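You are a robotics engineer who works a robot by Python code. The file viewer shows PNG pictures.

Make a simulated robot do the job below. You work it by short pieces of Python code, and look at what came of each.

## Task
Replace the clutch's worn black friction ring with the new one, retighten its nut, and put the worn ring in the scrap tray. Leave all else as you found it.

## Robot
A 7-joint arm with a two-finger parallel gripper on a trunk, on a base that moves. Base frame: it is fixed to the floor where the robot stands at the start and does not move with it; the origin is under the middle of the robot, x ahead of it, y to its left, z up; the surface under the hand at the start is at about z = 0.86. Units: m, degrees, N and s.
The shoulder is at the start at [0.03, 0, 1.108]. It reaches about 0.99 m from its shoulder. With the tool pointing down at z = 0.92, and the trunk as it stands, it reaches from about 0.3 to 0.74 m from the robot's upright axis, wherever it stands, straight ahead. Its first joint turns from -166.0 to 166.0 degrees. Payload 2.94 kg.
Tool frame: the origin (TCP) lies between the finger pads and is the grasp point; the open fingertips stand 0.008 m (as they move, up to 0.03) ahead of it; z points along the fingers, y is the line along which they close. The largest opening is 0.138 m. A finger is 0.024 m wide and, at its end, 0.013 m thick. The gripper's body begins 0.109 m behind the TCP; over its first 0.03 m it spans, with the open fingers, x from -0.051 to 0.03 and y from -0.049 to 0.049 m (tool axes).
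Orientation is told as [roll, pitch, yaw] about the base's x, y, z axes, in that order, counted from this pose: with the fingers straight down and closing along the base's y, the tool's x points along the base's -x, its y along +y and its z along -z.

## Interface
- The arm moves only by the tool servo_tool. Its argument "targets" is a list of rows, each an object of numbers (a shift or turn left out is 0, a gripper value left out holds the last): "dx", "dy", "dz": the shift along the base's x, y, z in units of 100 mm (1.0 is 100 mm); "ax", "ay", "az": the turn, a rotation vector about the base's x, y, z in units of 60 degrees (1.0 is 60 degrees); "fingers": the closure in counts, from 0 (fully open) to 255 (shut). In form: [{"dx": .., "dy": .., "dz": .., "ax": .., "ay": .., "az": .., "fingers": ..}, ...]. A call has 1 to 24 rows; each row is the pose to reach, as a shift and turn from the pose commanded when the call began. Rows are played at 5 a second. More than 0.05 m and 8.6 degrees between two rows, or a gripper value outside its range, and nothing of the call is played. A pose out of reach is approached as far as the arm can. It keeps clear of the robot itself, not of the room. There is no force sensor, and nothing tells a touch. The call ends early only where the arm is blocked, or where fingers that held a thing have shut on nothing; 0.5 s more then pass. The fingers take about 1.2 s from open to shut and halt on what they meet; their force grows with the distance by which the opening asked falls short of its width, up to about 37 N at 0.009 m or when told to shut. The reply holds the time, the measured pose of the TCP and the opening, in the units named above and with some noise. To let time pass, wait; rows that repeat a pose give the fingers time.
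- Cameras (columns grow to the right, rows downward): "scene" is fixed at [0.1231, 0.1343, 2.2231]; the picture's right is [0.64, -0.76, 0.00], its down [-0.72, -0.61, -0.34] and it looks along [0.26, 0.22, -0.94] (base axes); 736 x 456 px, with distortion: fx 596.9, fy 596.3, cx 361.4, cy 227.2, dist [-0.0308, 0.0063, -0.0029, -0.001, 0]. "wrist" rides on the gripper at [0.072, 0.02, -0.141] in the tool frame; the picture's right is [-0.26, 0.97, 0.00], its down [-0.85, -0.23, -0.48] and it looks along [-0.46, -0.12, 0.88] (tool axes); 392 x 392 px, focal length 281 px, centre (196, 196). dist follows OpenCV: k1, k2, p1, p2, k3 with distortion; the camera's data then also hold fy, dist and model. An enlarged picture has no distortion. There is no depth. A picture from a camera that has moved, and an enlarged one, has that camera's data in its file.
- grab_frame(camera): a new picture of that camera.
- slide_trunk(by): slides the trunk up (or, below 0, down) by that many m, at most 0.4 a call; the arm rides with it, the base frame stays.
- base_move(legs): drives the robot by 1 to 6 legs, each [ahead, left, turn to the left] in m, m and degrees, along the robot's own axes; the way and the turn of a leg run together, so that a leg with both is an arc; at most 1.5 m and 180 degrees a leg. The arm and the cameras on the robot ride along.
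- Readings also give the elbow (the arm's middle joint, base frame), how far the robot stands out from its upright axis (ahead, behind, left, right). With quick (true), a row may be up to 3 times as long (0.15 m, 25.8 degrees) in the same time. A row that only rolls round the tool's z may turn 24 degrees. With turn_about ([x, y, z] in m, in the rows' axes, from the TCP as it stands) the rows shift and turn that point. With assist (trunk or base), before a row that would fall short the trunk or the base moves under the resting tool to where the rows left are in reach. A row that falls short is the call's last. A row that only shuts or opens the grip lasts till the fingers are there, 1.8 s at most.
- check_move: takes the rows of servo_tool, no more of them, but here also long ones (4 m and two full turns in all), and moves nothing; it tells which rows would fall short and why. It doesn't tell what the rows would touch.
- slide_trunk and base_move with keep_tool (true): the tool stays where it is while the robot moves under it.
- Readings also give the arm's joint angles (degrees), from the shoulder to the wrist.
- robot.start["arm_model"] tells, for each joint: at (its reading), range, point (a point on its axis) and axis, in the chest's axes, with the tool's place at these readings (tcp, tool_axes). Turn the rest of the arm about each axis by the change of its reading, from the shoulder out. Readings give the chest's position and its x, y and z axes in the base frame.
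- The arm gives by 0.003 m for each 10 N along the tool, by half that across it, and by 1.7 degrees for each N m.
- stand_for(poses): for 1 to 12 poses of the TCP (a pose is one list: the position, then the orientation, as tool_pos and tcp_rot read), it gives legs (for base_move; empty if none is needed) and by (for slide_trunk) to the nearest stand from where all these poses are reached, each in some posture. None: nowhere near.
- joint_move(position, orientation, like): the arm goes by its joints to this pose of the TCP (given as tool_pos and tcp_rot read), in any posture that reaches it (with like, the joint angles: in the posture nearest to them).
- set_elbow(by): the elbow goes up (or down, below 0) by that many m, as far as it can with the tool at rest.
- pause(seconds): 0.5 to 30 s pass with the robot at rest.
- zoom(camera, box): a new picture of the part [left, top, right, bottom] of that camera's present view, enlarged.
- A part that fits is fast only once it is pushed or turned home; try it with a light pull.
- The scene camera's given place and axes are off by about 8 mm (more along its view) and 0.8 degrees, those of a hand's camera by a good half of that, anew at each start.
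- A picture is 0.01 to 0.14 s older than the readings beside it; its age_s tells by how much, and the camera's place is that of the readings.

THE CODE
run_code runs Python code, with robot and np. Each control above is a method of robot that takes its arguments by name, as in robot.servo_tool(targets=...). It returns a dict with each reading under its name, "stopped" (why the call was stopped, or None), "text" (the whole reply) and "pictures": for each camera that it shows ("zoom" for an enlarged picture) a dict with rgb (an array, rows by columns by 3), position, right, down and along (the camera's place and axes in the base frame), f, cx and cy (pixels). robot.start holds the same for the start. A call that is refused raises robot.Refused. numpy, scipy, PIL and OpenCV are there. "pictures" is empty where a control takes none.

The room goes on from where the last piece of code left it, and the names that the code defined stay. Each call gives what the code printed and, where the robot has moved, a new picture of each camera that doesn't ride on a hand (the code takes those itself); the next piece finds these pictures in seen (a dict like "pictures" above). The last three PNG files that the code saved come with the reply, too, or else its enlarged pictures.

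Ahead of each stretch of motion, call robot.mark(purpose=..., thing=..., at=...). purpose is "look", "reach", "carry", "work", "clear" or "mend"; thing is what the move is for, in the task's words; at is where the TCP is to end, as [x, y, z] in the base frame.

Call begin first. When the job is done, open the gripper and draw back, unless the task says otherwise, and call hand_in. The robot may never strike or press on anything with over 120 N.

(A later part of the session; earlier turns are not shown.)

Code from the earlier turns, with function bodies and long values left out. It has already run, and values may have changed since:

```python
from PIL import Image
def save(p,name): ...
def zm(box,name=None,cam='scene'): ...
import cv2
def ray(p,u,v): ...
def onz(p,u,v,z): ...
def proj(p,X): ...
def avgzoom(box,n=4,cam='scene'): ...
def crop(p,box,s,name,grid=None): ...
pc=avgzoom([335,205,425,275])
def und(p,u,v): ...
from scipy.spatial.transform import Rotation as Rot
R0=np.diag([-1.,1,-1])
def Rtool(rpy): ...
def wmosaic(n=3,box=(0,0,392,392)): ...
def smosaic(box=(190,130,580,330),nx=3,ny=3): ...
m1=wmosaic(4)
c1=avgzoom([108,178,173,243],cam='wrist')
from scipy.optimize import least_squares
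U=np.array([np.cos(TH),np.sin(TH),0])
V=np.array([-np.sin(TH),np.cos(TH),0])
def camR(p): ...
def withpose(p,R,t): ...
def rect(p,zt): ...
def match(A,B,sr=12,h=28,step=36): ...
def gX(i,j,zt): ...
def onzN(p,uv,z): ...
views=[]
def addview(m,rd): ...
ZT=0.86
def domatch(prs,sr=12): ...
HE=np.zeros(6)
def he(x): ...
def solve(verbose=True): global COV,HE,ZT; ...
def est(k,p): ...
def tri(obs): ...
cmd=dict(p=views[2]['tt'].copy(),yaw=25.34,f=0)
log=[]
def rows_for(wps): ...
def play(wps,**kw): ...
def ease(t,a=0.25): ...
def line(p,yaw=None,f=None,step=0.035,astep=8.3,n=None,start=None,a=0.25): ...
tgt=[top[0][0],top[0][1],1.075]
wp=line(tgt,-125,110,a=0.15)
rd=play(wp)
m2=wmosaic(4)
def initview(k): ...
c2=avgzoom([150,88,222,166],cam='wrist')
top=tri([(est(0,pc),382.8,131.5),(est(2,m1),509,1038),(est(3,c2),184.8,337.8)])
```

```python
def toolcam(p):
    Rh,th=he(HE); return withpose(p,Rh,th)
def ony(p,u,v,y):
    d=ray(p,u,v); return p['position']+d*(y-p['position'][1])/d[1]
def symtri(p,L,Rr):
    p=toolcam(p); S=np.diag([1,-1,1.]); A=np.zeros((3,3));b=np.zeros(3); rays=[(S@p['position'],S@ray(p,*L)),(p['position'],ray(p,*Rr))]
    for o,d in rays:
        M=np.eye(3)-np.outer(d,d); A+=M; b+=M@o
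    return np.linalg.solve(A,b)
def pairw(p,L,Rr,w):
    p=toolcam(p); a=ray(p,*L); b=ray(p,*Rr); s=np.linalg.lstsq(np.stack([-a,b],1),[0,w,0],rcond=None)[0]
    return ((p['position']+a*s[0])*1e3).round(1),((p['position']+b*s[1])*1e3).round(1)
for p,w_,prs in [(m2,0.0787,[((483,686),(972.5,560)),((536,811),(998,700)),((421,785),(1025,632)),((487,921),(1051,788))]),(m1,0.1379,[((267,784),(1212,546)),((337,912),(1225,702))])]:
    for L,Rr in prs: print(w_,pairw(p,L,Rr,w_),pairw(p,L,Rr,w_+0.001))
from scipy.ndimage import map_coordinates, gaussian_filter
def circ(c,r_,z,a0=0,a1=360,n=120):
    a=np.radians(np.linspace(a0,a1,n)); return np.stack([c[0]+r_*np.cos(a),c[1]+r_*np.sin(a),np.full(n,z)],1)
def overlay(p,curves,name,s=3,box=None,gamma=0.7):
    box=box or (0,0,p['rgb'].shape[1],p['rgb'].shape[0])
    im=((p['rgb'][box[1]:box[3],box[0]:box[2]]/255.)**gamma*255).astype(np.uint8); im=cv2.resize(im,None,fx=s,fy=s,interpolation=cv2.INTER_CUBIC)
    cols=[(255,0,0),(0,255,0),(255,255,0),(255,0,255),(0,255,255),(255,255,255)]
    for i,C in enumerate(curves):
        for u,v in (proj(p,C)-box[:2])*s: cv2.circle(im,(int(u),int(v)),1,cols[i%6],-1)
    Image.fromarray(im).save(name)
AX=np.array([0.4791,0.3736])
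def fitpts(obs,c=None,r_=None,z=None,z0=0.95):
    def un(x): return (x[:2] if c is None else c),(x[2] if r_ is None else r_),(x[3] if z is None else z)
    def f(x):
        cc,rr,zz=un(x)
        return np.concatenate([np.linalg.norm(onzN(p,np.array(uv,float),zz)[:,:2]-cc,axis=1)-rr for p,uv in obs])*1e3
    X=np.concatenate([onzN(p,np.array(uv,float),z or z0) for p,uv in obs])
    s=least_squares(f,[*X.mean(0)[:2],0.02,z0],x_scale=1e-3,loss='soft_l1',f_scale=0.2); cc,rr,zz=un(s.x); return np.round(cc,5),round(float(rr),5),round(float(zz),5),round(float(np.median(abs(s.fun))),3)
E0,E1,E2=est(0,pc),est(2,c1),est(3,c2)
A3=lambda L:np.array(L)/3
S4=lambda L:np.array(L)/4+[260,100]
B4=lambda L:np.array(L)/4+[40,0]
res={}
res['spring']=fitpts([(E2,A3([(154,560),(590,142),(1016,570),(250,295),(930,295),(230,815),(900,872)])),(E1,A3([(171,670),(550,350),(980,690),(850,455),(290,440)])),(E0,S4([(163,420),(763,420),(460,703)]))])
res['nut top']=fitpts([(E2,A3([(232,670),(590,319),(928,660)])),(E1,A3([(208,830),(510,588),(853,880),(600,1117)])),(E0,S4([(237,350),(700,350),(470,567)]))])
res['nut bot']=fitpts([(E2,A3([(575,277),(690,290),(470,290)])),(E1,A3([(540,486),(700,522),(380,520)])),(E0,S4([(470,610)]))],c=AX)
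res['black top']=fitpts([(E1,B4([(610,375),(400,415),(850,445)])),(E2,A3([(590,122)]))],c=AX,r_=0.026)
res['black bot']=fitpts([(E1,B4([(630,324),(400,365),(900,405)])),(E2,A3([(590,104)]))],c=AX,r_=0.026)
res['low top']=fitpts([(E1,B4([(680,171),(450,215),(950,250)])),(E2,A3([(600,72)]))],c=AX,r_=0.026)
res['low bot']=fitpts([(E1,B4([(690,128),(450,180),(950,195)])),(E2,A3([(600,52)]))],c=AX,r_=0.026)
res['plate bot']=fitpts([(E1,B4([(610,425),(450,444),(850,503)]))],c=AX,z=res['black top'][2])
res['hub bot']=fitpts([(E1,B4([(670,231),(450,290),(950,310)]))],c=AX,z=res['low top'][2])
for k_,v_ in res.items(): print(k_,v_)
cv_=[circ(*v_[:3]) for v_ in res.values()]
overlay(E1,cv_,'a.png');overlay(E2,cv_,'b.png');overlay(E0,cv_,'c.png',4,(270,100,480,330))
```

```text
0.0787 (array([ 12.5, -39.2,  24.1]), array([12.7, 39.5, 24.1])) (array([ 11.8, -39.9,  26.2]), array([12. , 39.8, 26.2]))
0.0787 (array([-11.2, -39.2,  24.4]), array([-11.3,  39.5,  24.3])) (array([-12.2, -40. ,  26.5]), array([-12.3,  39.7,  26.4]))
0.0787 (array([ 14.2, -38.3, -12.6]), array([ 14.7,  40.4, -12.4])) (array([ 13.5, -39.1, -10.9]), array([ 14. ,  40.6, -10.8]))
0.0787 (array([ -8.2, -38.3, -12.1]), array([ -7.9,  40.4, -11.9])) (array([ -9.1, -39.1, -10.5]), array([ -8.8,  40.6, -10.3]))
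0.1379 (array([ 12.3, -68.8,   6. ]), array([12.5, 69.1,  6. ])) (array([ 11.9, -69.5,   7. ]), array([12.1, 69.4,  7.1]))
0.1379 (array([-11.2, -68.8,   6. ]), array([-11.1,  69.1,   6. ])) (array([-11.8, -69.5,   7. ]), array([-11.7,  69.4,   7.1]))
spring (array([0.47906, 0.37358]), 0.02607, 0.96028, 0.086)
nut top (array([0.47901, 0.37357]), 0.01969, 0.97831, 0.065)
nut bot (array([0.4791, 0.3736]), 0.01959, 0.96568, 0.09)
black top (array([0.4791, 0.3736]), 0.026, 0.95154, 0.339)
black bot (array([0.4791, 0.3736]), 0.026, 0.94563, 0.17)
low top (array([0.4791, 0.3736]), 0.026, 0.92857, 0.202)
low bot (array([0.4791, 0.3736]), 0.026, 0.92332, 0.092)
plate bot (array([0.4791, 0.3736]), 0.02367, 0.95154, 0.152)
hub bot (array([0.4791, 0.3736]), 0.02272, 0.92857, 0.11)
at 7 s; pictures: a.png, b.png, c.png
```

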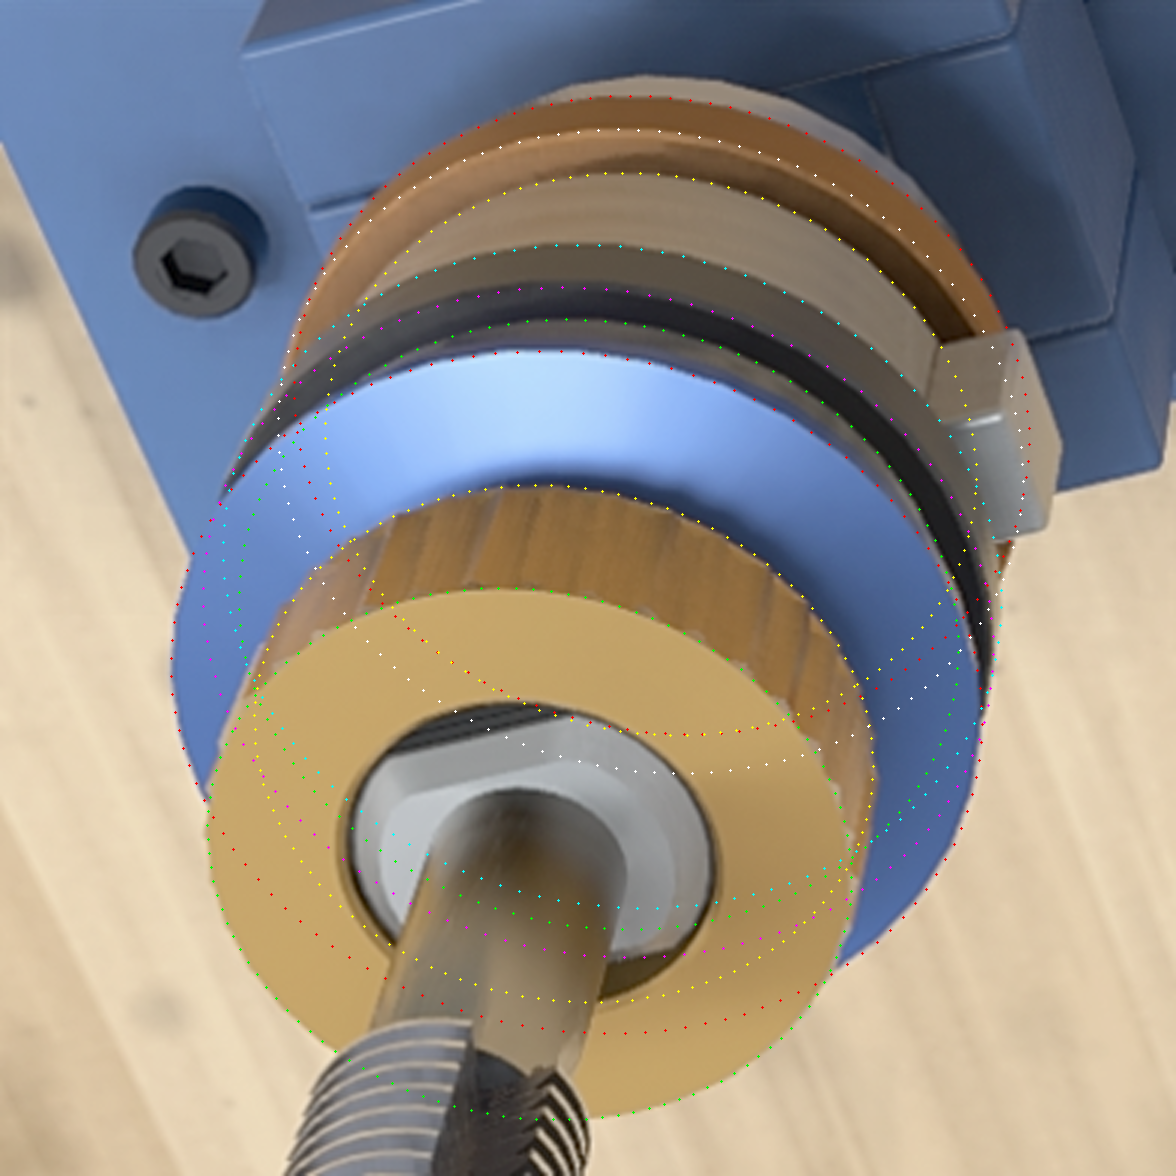

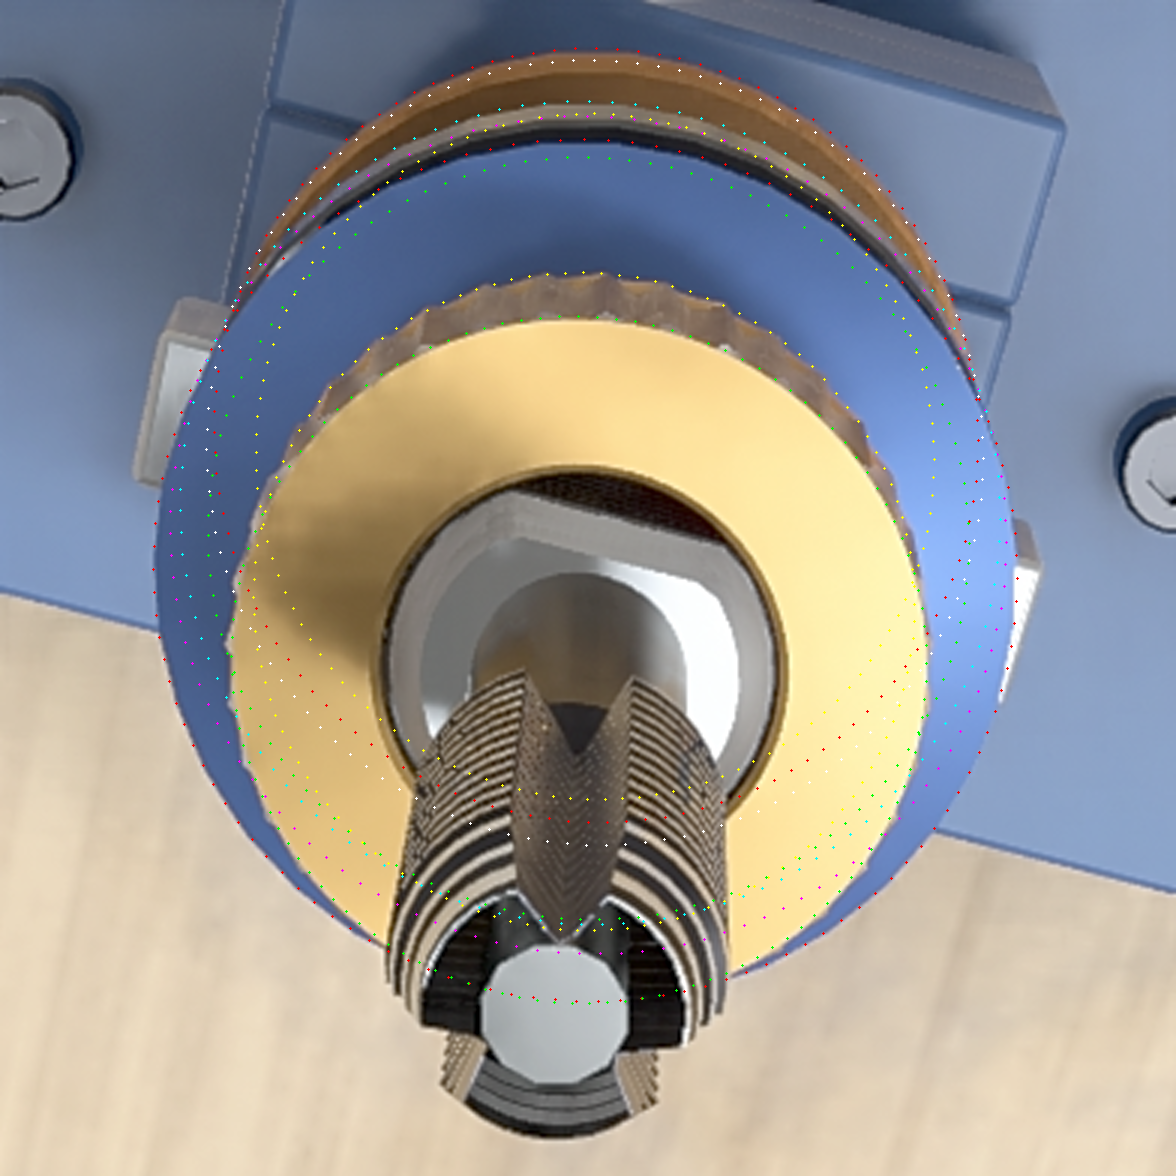

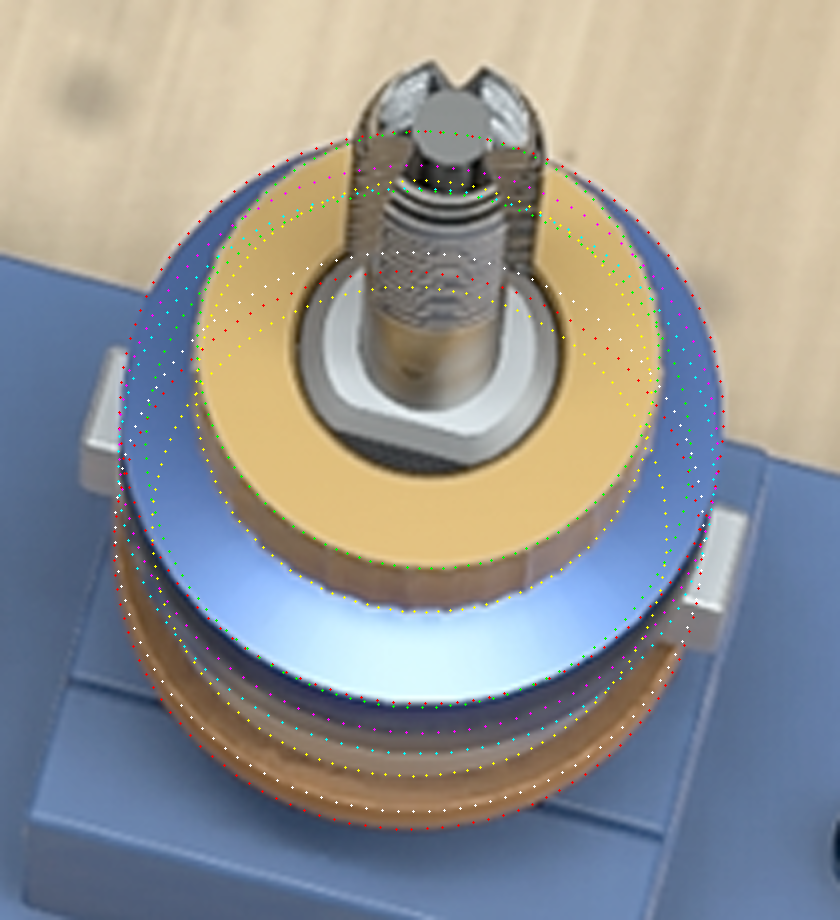

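```python
def cnt(w): return int(round((0.1379-w)/0.000540))
def look(rd,name='a.png',refs=(0,2,3),sr=8,do=True):
    m=wmosaic(4); k=addview(m,rd); initview(k)
    if name: save(m,name)
    if do:
        domatch([(a,k) for a in refs],sr=sr); solve()
    return k
robot.mark(purpose='reach',thing='nut',at=[0.4791,0.3736,0.997])
p0=cmd['p'].copy(); wp=[]
n=6
for i,s in enumerate(ease(np.arange(1,n+1)/n,0.3)):
    sx=min(1,s*2.2)
    wp.append((np.array([*(p0[:2]+(AX-p0[:2])*sx),p0[2]+(0.997-p0[2])*s]),-125-5*s,round(110+(cnt(0.054)-110)*s)))
rd=play(wp); k=look(rd)
```

```text
t 8.2 cmd [0.4791 0.3736 0.997 ] -130.0 155 | err mm [0.8 1.6 0.6] rot [0.0, 0.2, -129.9] w 0.0554 q [-40.8, 19.5, -27.7, 106.8, 10.9, 56.0, 163.5] 
0 4 79 shift mm [0.59 1.11] [0.59 1.11]
2 4 69 shift mm [0.59 1.15] [0.59 1.15]
3 4 97 shift mm [0.57 1.1 ] [0.57 1.1 ]
HE [-3.04  3.1   0.04  3.41 16.16 -2.51] ZT 0.8593 sd [0.38 0.4  2.98 0.69 1.39 2.35 3.08]
1 [0.3727 0.2199 1.0989] [-0.01 -0.02 -0.03] [0.01 0.   0.03]
2 [0.3656 0.4108 1.099 ] [ 0.31 -0.43  0.43] [-4.000e-02 -1.000e-02  2.529e+01]
3 [0.475  0.3684 1.0752] [0.45 0.35 0.16] [-8.000e-02  9.000e-02 -1.252e+02]
4 [0.4802 0.3742 0.9976] [ 0.26 -0.98 -0.04] [-5.0000e-02  2.1000e-01 -1.2989e+02]
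{(0, 1): 0.025, (0, 2): 0.026, (1, 2): 0.022, (0, 3): 0.033, (1, 3): 0.038, (2, 3): 0.031, (0, 4): 0.034, (2, 4): 0.027, (3, 4): 0.017}
at 8 s; pictures: scene, a.png
```

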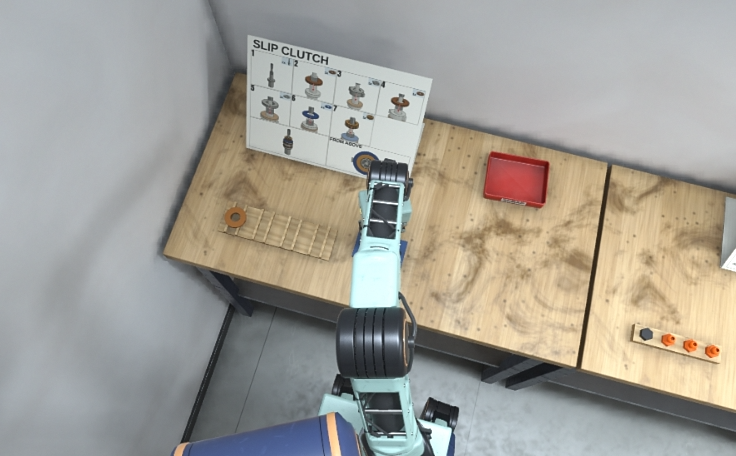

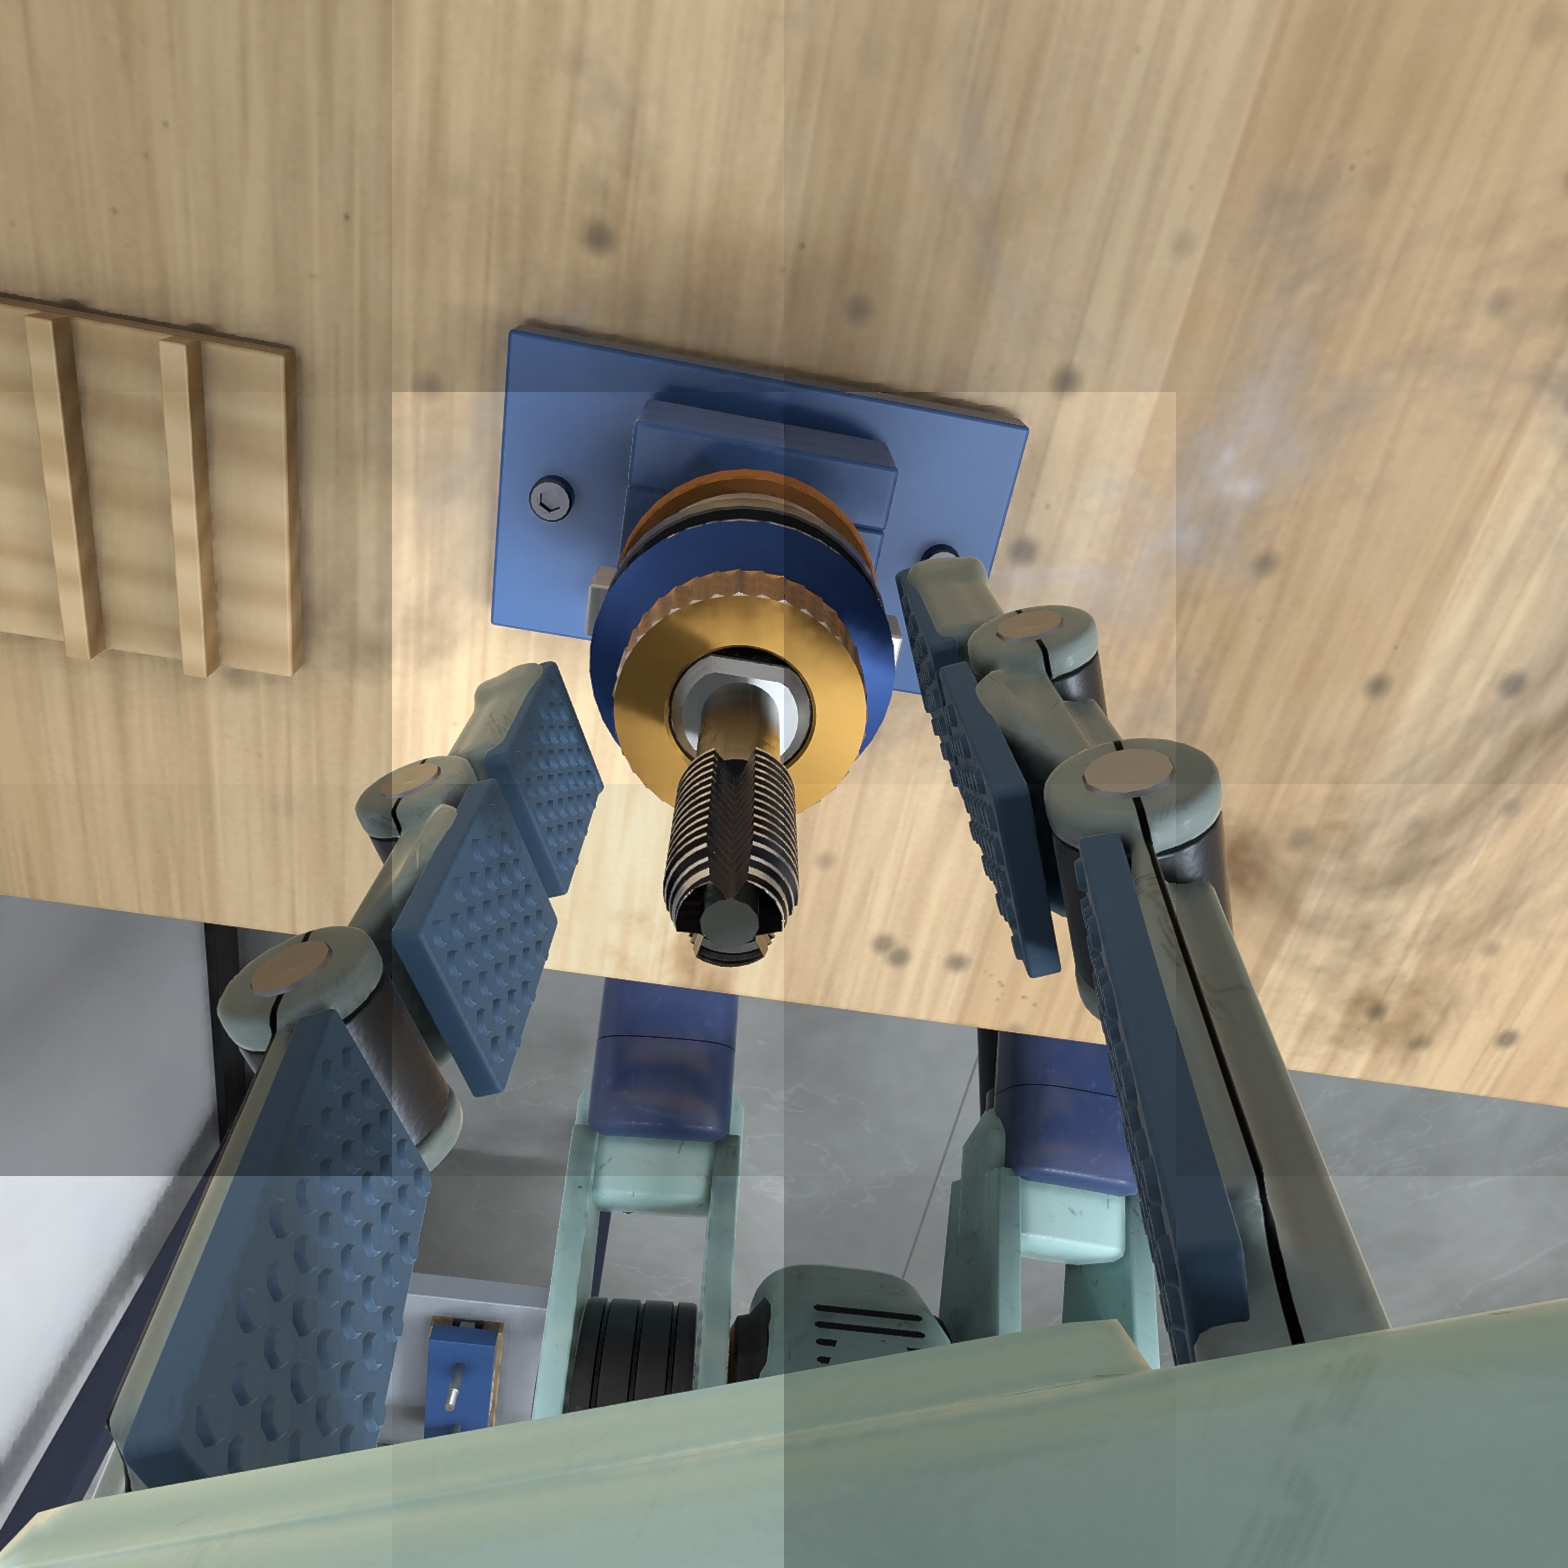

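```python
def axis():
    return tri([(est(0,pc),382.8,131.5),(est(2,m1),509,1038),(est(3,c2),184.8,337.8)])[0]
m3=views[4]['m']
print(axis(), proj(views[4]['est'],axis()))
for L,Rr in [((554,662),(896,575)),((604,786),(926,713))]: print(pairw(m3,L,Rr,0.0554),pairw(m3,L,Rr,0.0564))
def onx(p,u,v,x):
    p=toolcam(p); d=ray(p,u,v); return ((p['position']+d*(x-p['position'][0])/d[0])*1e3).round(1)
def tipz(p,near,far):
    p=toolcam(p); a=ray(p,*near); b=ray(p,*far); s=np.linalg.lstsq(np.stack([a,-b],1),[0.0238,0,0],rcond=None)[0]
    return ((p['position']+a*s[0])*1e3).round(1),((p['position']+b*s[1])*1e3).round(1)
for p,a,b in [(m1,(267,784),(337,912)),(m1,(1212,546),(1225,702)),(m2,(483,686),(536,811)),(m2,(972.5,560),(998,700)),(m3,(554,662),(604,786)),(m3,(896,575),(926,713))]:
    print(onx(p,*a,0.0119),onx(p,*b,-0.0119),tipz(p,a,b))
c3=avgzoom([135,125,235,225],cam='wrist'); n0=wmosaic(2,(120,110,250,240)); crop(n0,(0,0,784,784),2,'a.png',40)
```

```text
[0.47920652 0.37377688 1.03459933] [[728.7466419  923.33133821]]
(array([ 12.6, -27.3,  25.8]), array([12.6, 28.1, 25.8])) (array([ 11.6, -28.2,  28.8]), array([11.6, 28.2, 28.8]))
(array([-11.2, -27.4,  27.2]), array([-11.9,  28. ,  26.8])) (array([-12.7, -28.3,  30.2]), array([-13.4,  28.1,  29.9]))
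[ 11.9 -69.    6.4] [-11.9 -69.1   6.7] (array([ 11.6, -69.5,   7.3]), array([-12.2, -69.5,   7.3]))
[11.9 69.5  7. ] [-11.9  69.5   7. ] (array([11.8, 69.6,  7.2]), array([-12. ,  69.6,   7.2]))
[ 11.9 -39.5  25.2] [-11.9 -39.5  25.3] (array([ 11.7, -39.6,  25.6]), array([-12.1, -39.6,  25.6]))
[11.9 39.8 25.7] [-11.9  39.7  25.2] (array([12.5, 39.6, 24. ]), array([-11.3,  39.5,  24. ]))
[ 11.9 -28.   27.9] [-11.9 -27.8  28.6] (array([ 11.3, -28.5,  29.7]), array([-12.5, -28.2,  29.8]))
[11.9 28.1 27.8] [-11.9  28.   26.8] (array([13. , 28. , 24.4]), array([-10.8,  27.9,  24.4]))
at 8 s; pictures: a.png
```

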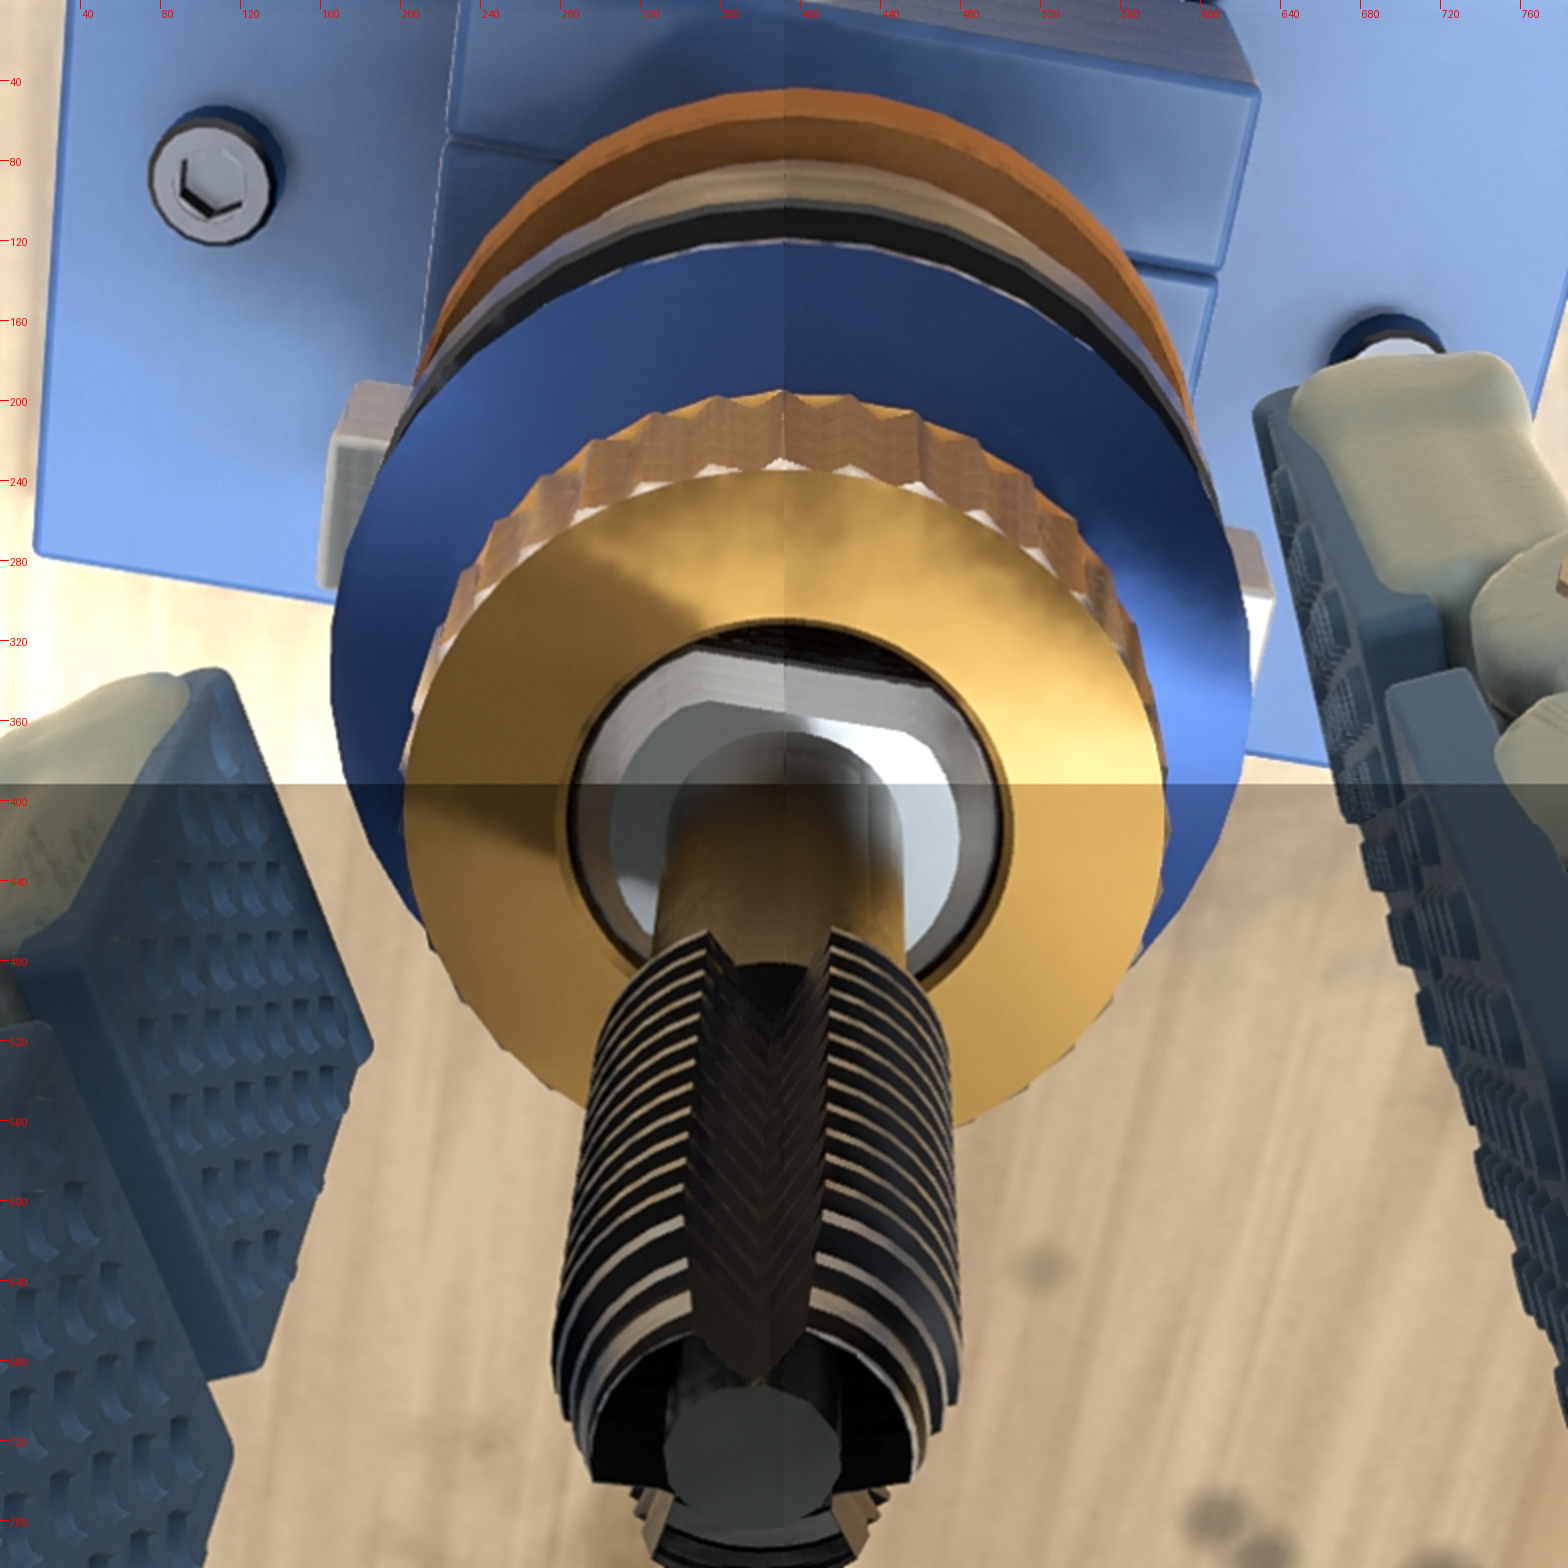

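```python
AX=axis()[:2]
cmd['p']=np.array([0.4800,0.3741,0.9974])
def P(z,xy=None): 
    xy=AX if xy is None else xy
    return np.array([xy[0],xy[1],z])
robot.mark(purpose='work',thing='nut',at=[float(AX[0]),float(AX[1]),0.999])
rd=play([(P(0.997),-130,255)])
def roll(y1,dz=0,f=None,astep=23,a=0.15):
    return line(cmd['p']+[0,0,dz],y1,f,astep=astep,a=a)
wp=roll(208,0.0025); print(len(wp))
try:
    rd=play(wp)
except robot.Refused as e:
    print('refused',e)
n1=wmosaic(2,(120,110,250,240)); crop(n1,(0,0,784,784),2,'a.png',40)
```

```text
t 9.2 cmd [0.4792 0.3738 0.997 ] -130 255 | err mm [ 0.4  0.5 -0.4] rot [0.0, -0.2, -129.9] w 0.0397 q [-40.8, 19.9, -27.7, 106.5, 10.8, 56.4, 163.7] 
18
t 13.2 cmd [0.4792 0.3738 0.9995] 208.0 255 | err mm [-0.  0. -1.] rot [-0.2, 0.0, -152.1] w 0.0388 q [8.6, 20.1, 31.7, 106.8, -12.2, 56.5, -154.3]
at 13 s; pictures: scene, a.png
```

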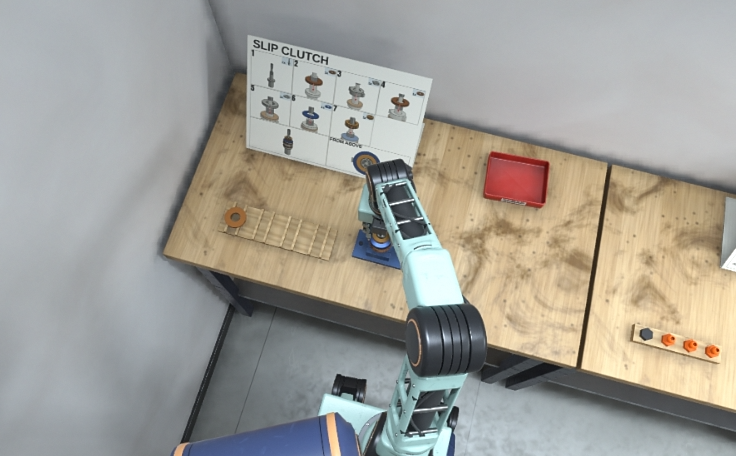

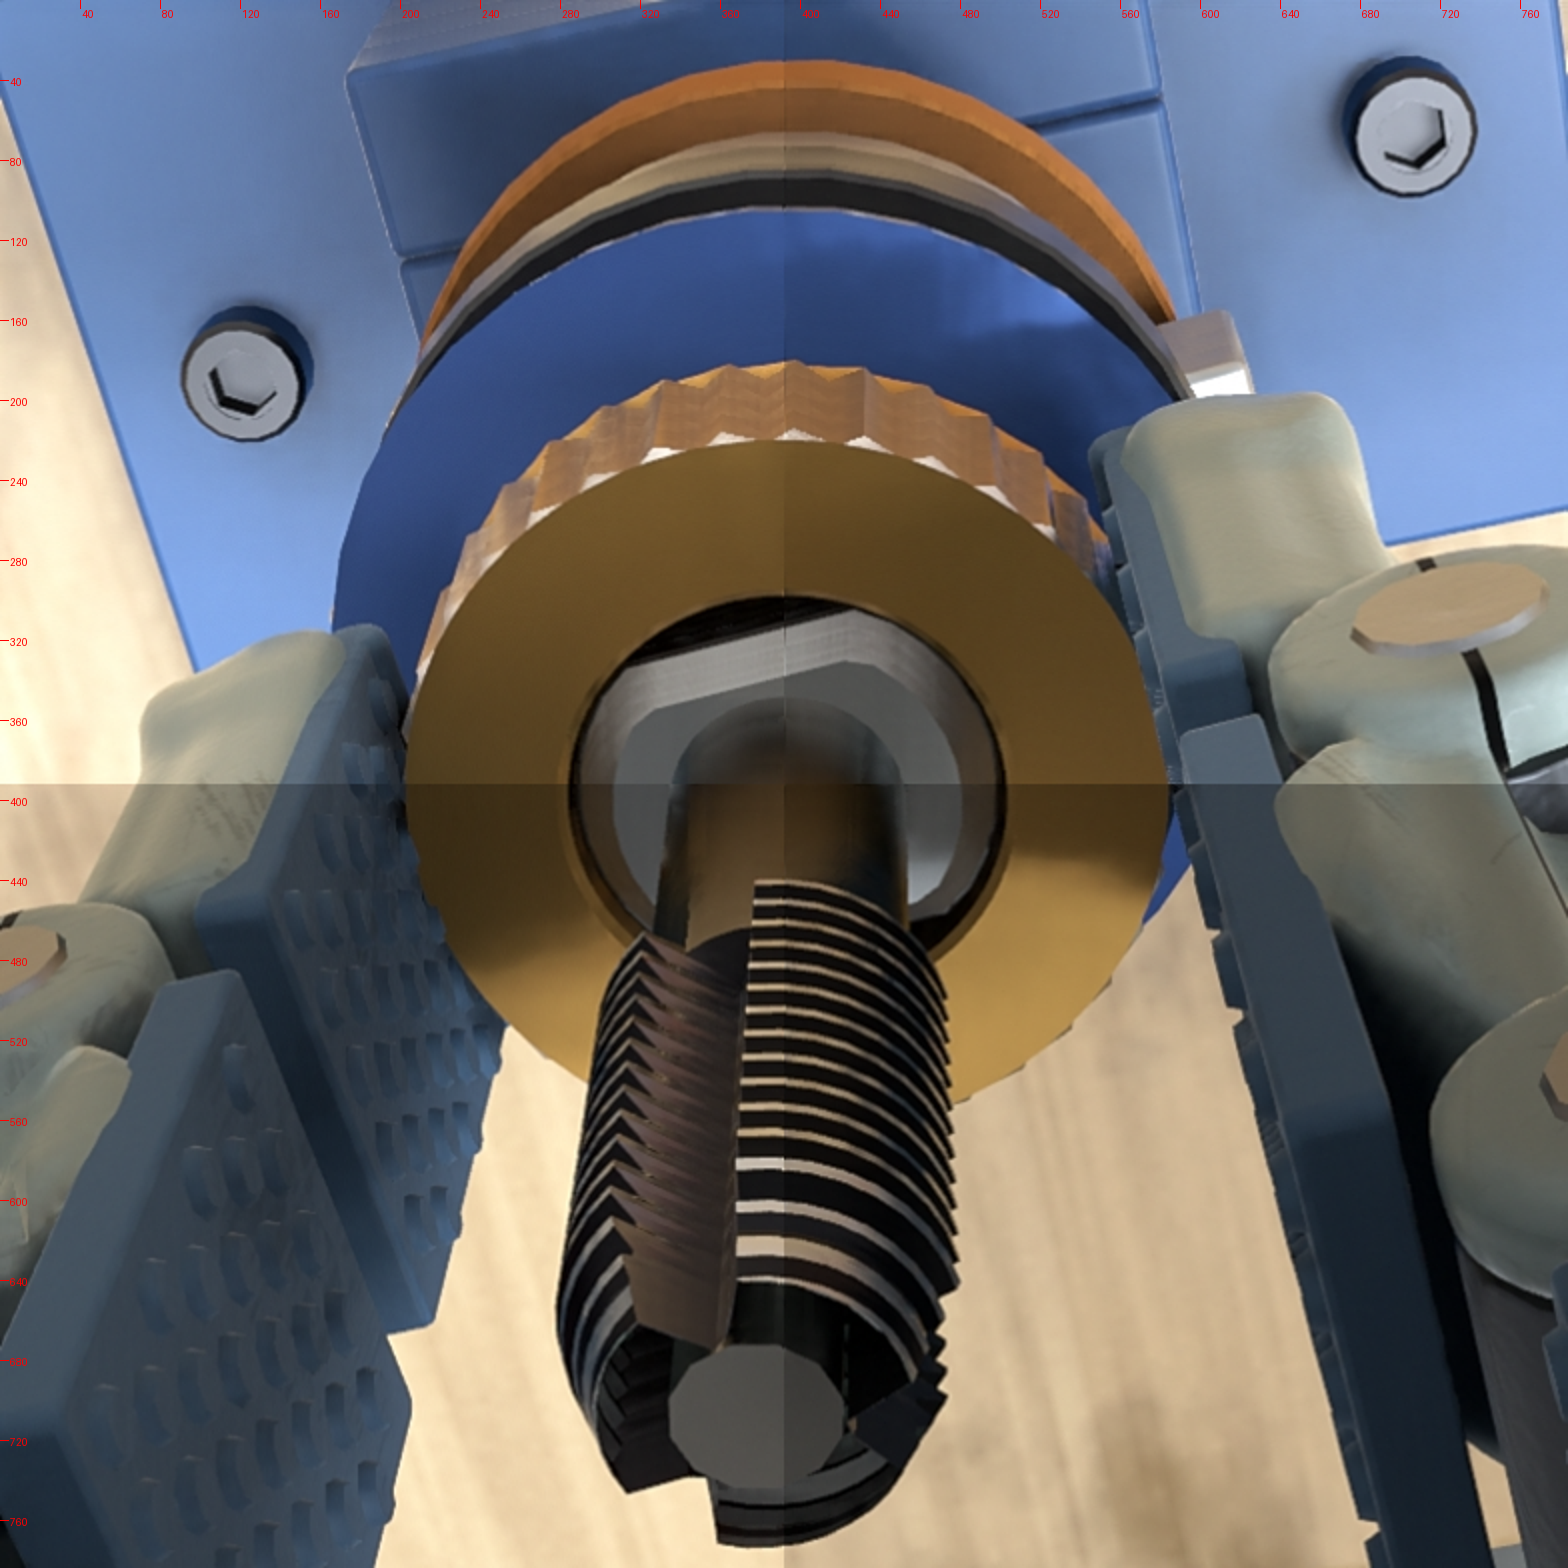

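```python
REF={k:rect(views[k]['est'],ZT) for k in (0,1,2,3,4)}
def locate(rd,m=None,quiet=False):
    m=m or wmosaic(4); Rh,th=he(HE); Rt=Rtool(rd['tcp_rot']); p=withpose(m,Rt@Rh,np.array(rd['tool_pos'])+Rt@th)
    B=rect(p,ZT); X=[];uv=[];W=[]
    for k,A in REF.items():
        o=match(A,B,10)
        if len(o): X.append(gX(o[:,0],o[:,1],ZT)); uv.append(proj(p,gX(o[:,0]+o[:,2],o[:,1]+o[:,3],ZT))); W.append(np.clip(o[:,4:6],0,1))
    X,uv,W=map(np.concatenate,(X,uv,W)); Rc=camR(p)
    mk=lambda x: withpose(m,Rot.from_rotvec(x[3:]*1e-3).as_matrix()@Rc,p['position']+x[:3]*1e-3)
    def f(x):
        d=onzN(mk(x),uv,ZT)-X; return np.r_[(np.stack([d@U,d@V],1)*W/0.0001).ravel(),x/3]
    s=least_squares(f,np.zeros(6),loss='soft_l1'); s=least_squares(f,s.x,loss='cauchy'); q=mk(s.x)
    q['Rt']=camR(q)@Rh.T; q['tt']=q['position']-q['Rt']@th; q['rd']=rd
    q['tip']=q['tt']+q['Rt']@[0,0,0.025]
    if not quiet: print('located',len(X),'tcp',q['tt'].round(4),'vs cmd mm',((q['tt']-cmd['p'])*1e3).round(2),'rot',Rot.from_matrix(q['Rt']@R0).as_euler('xyz',degrees=True).round(2))
    return q
def aspose(p,q): return withpose(p,camR(q),q['position'])
np.set_printoptions(suppress=True)
L1=locate(rd)
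H2=lambda L:np.array(L)/2
a0=[(est(4,n0),H2([(405,815),(785,471),(1165,810),(560,1092),(1000,1106)]))]
a1=[(aspose(n1,L1),H2([(407,785),(790,440),(1169,780),(560,1067),(1000,1084)]))]
for a in (a0,a1): print(fitpts(a,z0=0.978),fitpts(a,c=AX,z0=0.978),fitpts(a,c=AX,r_=0.01968,z0=0.978))
print(proj(aspose(n1,L1),axis())*2,proj(est(4,n0),axis())*2)
print(onx(n1,378/2,625/2,0.0119),onx(n1,1088/2,445/2,0.0119))
sz=avgzoom([335,205,425,275]); crop(sz,(260,100,490,380),4,'a.png',20)
```

```text
located 334 tcp [0.4788 0.3738 0.9984] vs cmd mm [-0.37 -0.02 -1.07] rot [  -0.19   -0.04 -152.11]
(array([0.54156, 0.4121 ]), 0.0, 1.13873, 0.0) (array([0.47921, 0.37378]), 0.01958, 0.97906, 0.131) (array([0.47921, 0.37378]), 0.01968, 0.97894, 0.162)
(array([0.5507 , 0.38558]), 0.0, 1.13926, 0.0) (array([0.47921, 0.37378]), 0.01962, 0.97991, 0.044) (array([0.47921, 0.37378]), 0.01968, 0.97983, 0.046)
[[ 755.86626563 1416.62737804]] [[ 750.06679712 1457.42988138]]
[ 11.9 -19.4  28.7] [11.9 19.4 28.5]
at 13 s; pictures: a.png
```

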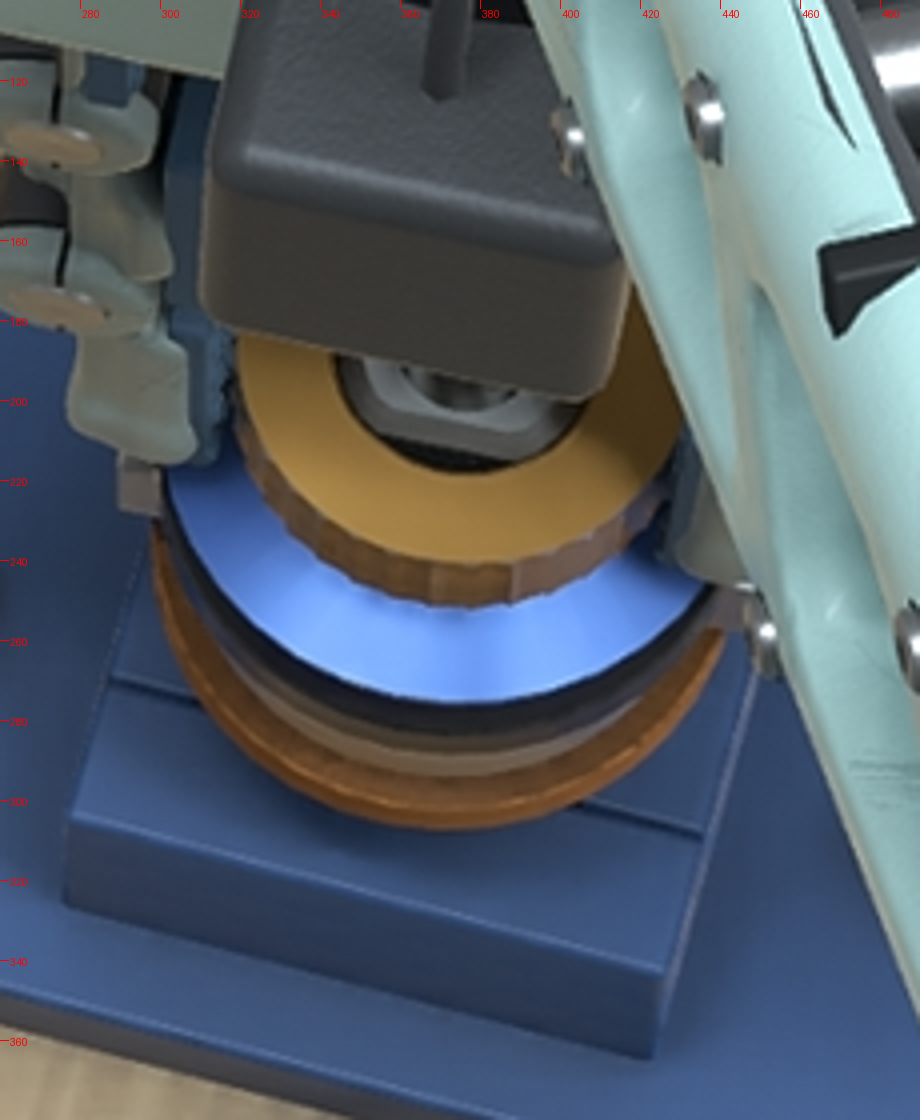

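```python
turned=338; zg=0.997
def unscrew_stroke(y0=-130,y1=210):
    global turned,rd
    z0=zg+turned/360*0.0015
    robot.mark(purpose='work',thing='nut',at=[float(AX[0]),float(AX[1]),float(z0+0.003)])
    o=cnt(0.050); first=(cmd['p'].copy(),cmd['yaw'],o)
    wp=[first]+line(P(z0),y0,o,astep=23,a=0.15,start=first)+[(P(z0),y0,255)]
    rd=play(wp)
    if rd['stopped']: return
    rd=play(roll(y1,0.0030)); turned+=y1-y0
    L=locate(rd); print('turned',turned,'expected z',round(zg+turned/360*0.0015,4)); return L
L2=unscrew_stroke()
n2=wmosaic(2,(120,110,250,240)); save(n2,'a.png')
```

```text
t 18.3 cmd [0.4792 0.3738 0.9984] -130 255 | err mm [ 0.2  0.3 -0.2] rot [-0.2, 0.0, -129.9] w 0.0397 q [-40.1, 19.4, -26.8, 106.8, 10.6, 56.3, 163.9] 
t 22.3 cmd [0.4792 0.3738 1.0014] 210.0 255 | err mm [ 0.5 -0.4 -2.1] rot [-0.3, -0.1, -150.2] w 0.0397 q [9.2, 20.1, 32.3, 106.7, -12.3, 56.7, -156.3] 
located 342 tcp [0.4791 0.3738 0.9995] vs cmd mm [-0.09  0.06 -1.87] rot [  -0.31   -0.07 -150.07]
turned 678 expected z 0.9998
at 22 s; pictures: scene, a.png
```

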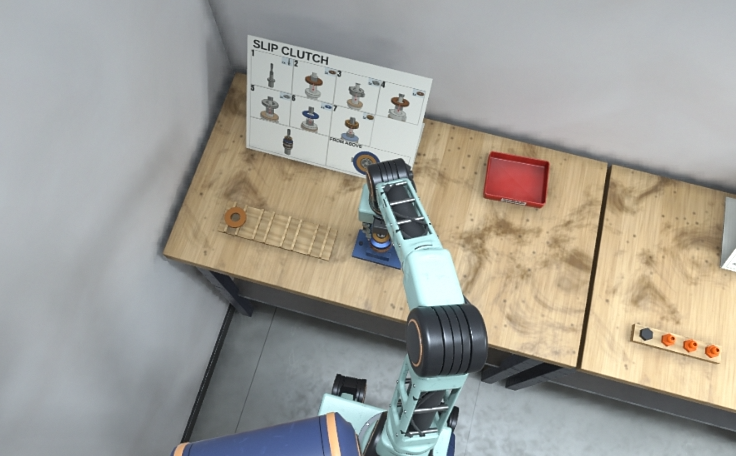

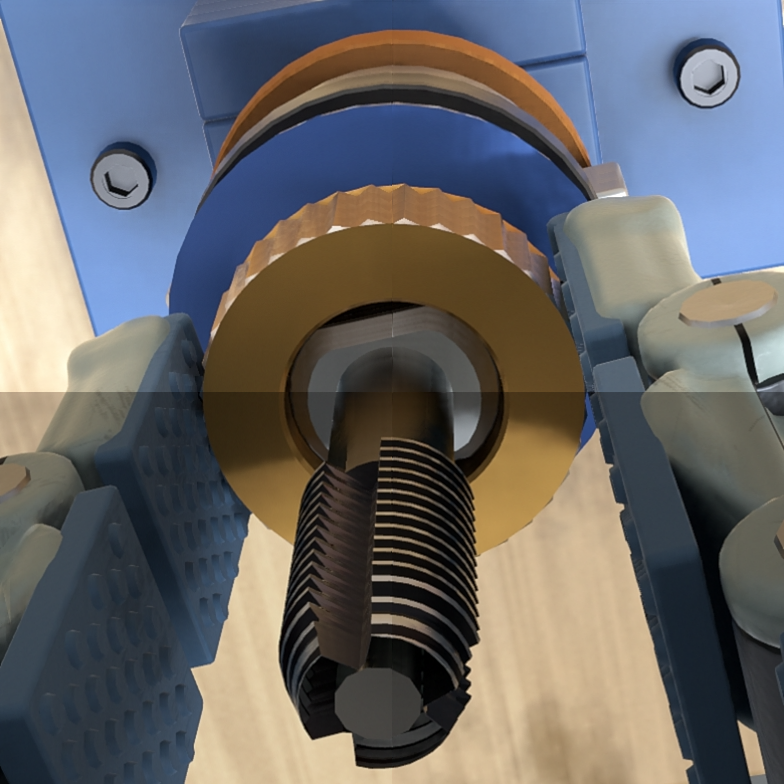

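```python
def edges(p,c,r_,z,angs,sr=0.0008,thr=4):
    img=[gaussian_filter(p['rgb'][...,k].astype(float),0.8) for k in range(3)]; out=[]; ds=np.linspace(-sr,sr,61)
    for a in np.radians(angs):
        X=np.stack([c[0]+(r_+ds)*np.cos(a),c[1]+(r_+ds)*np.sin(a),np.full(len(ds),z)],1); uv=proj(p,X)
        if uv.min()<2 or uv[:,0].max()>p['rgb'].shape[1]-2 or uv[:,1].max()>p['rgb'].shape[0]-2: continue
        v=np.stack([map_coordinates(im,[uv[:,1]-0.5,uv[:,0]-0.5],order=1) for im in img],1)
        g=np.linalg.norm(gaussian_filter(np.gradient(v,axis=0),(2,0)),axis=1)/np.linalg.norm(uv[1]-uv[0]); i=g.argmax()
        if 1<i<59 and g[i]>thr: out.append(uv[i])
    return np.array(out)
def camang(p): d=p['position'][:2]-AX; return np.degrees(np.arctan2(d[1],d[0]))
def nutz(p,z0):
    ca=camang(p); angs=ca+np.r_[np.arange(-50,51,1.3),np.arange(125,150,1.),np.arange(-150,-128,1.)]
    for _ in range(2):
        e=edges(p,AX,0.0196,z0,angs,0.0006); f_=fitpts([(p,e)],c=AX,r_=0.0196,z0=z0); z0=f_[2]
    return f_
print(nutz(est(4,n0),0.979),nutz(aspose(n1,L1),0.980),nutz(aspose(n2,L2),0.9812))
L3=unscrew_stroke()
n3=wmosaic(2,(120,110,250,240)); save(n3,'a.png'); print(nutz(aspose(n3,L3),L3['tt'][2]-0.0184))
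```

```text
(array([0.47921, 0.37378]), 0.0196, 0.97896, 0.062) (array([0.47921, 0.37378]), 0.0196, 0.9798, 0.034) (array([0.47921, 0.37378]), 0.0196, 0.98122, 0.039)
t 27.4 cmd [0.4792 0.3738 0.9998] -130 255 | err mm [ 0.5 -0.1 -0.7] rot [-0.1, -0.2, -129.9] w 0.0402 q [-40.4, 19.5, -27.3, 106.5, 10.7, 56.7, 163.9] 
t 31.3 cmd [0.4792 0.3738 1.0028] 210.0 255 | err mm [ 0.4 -0.6 -1.3] rot [-0.1, -0.2, -150.1] w 0.0402 q [8.4, 20.0, 31.6, 106.4, -12.1, 57.2, -156.3] 
located 352 tcp [0.4791 0.3742 1.0008] vs cmd mm [-0.07  0.39 -2.03] rot [  -0.07   -0.24 -150.22]
turned 1018 expected z 1.0012
(array([0.47921, 0.37378]), 0.0196, 0.9827, 0.105)
at 31 s; pictures: scene, a.png
```

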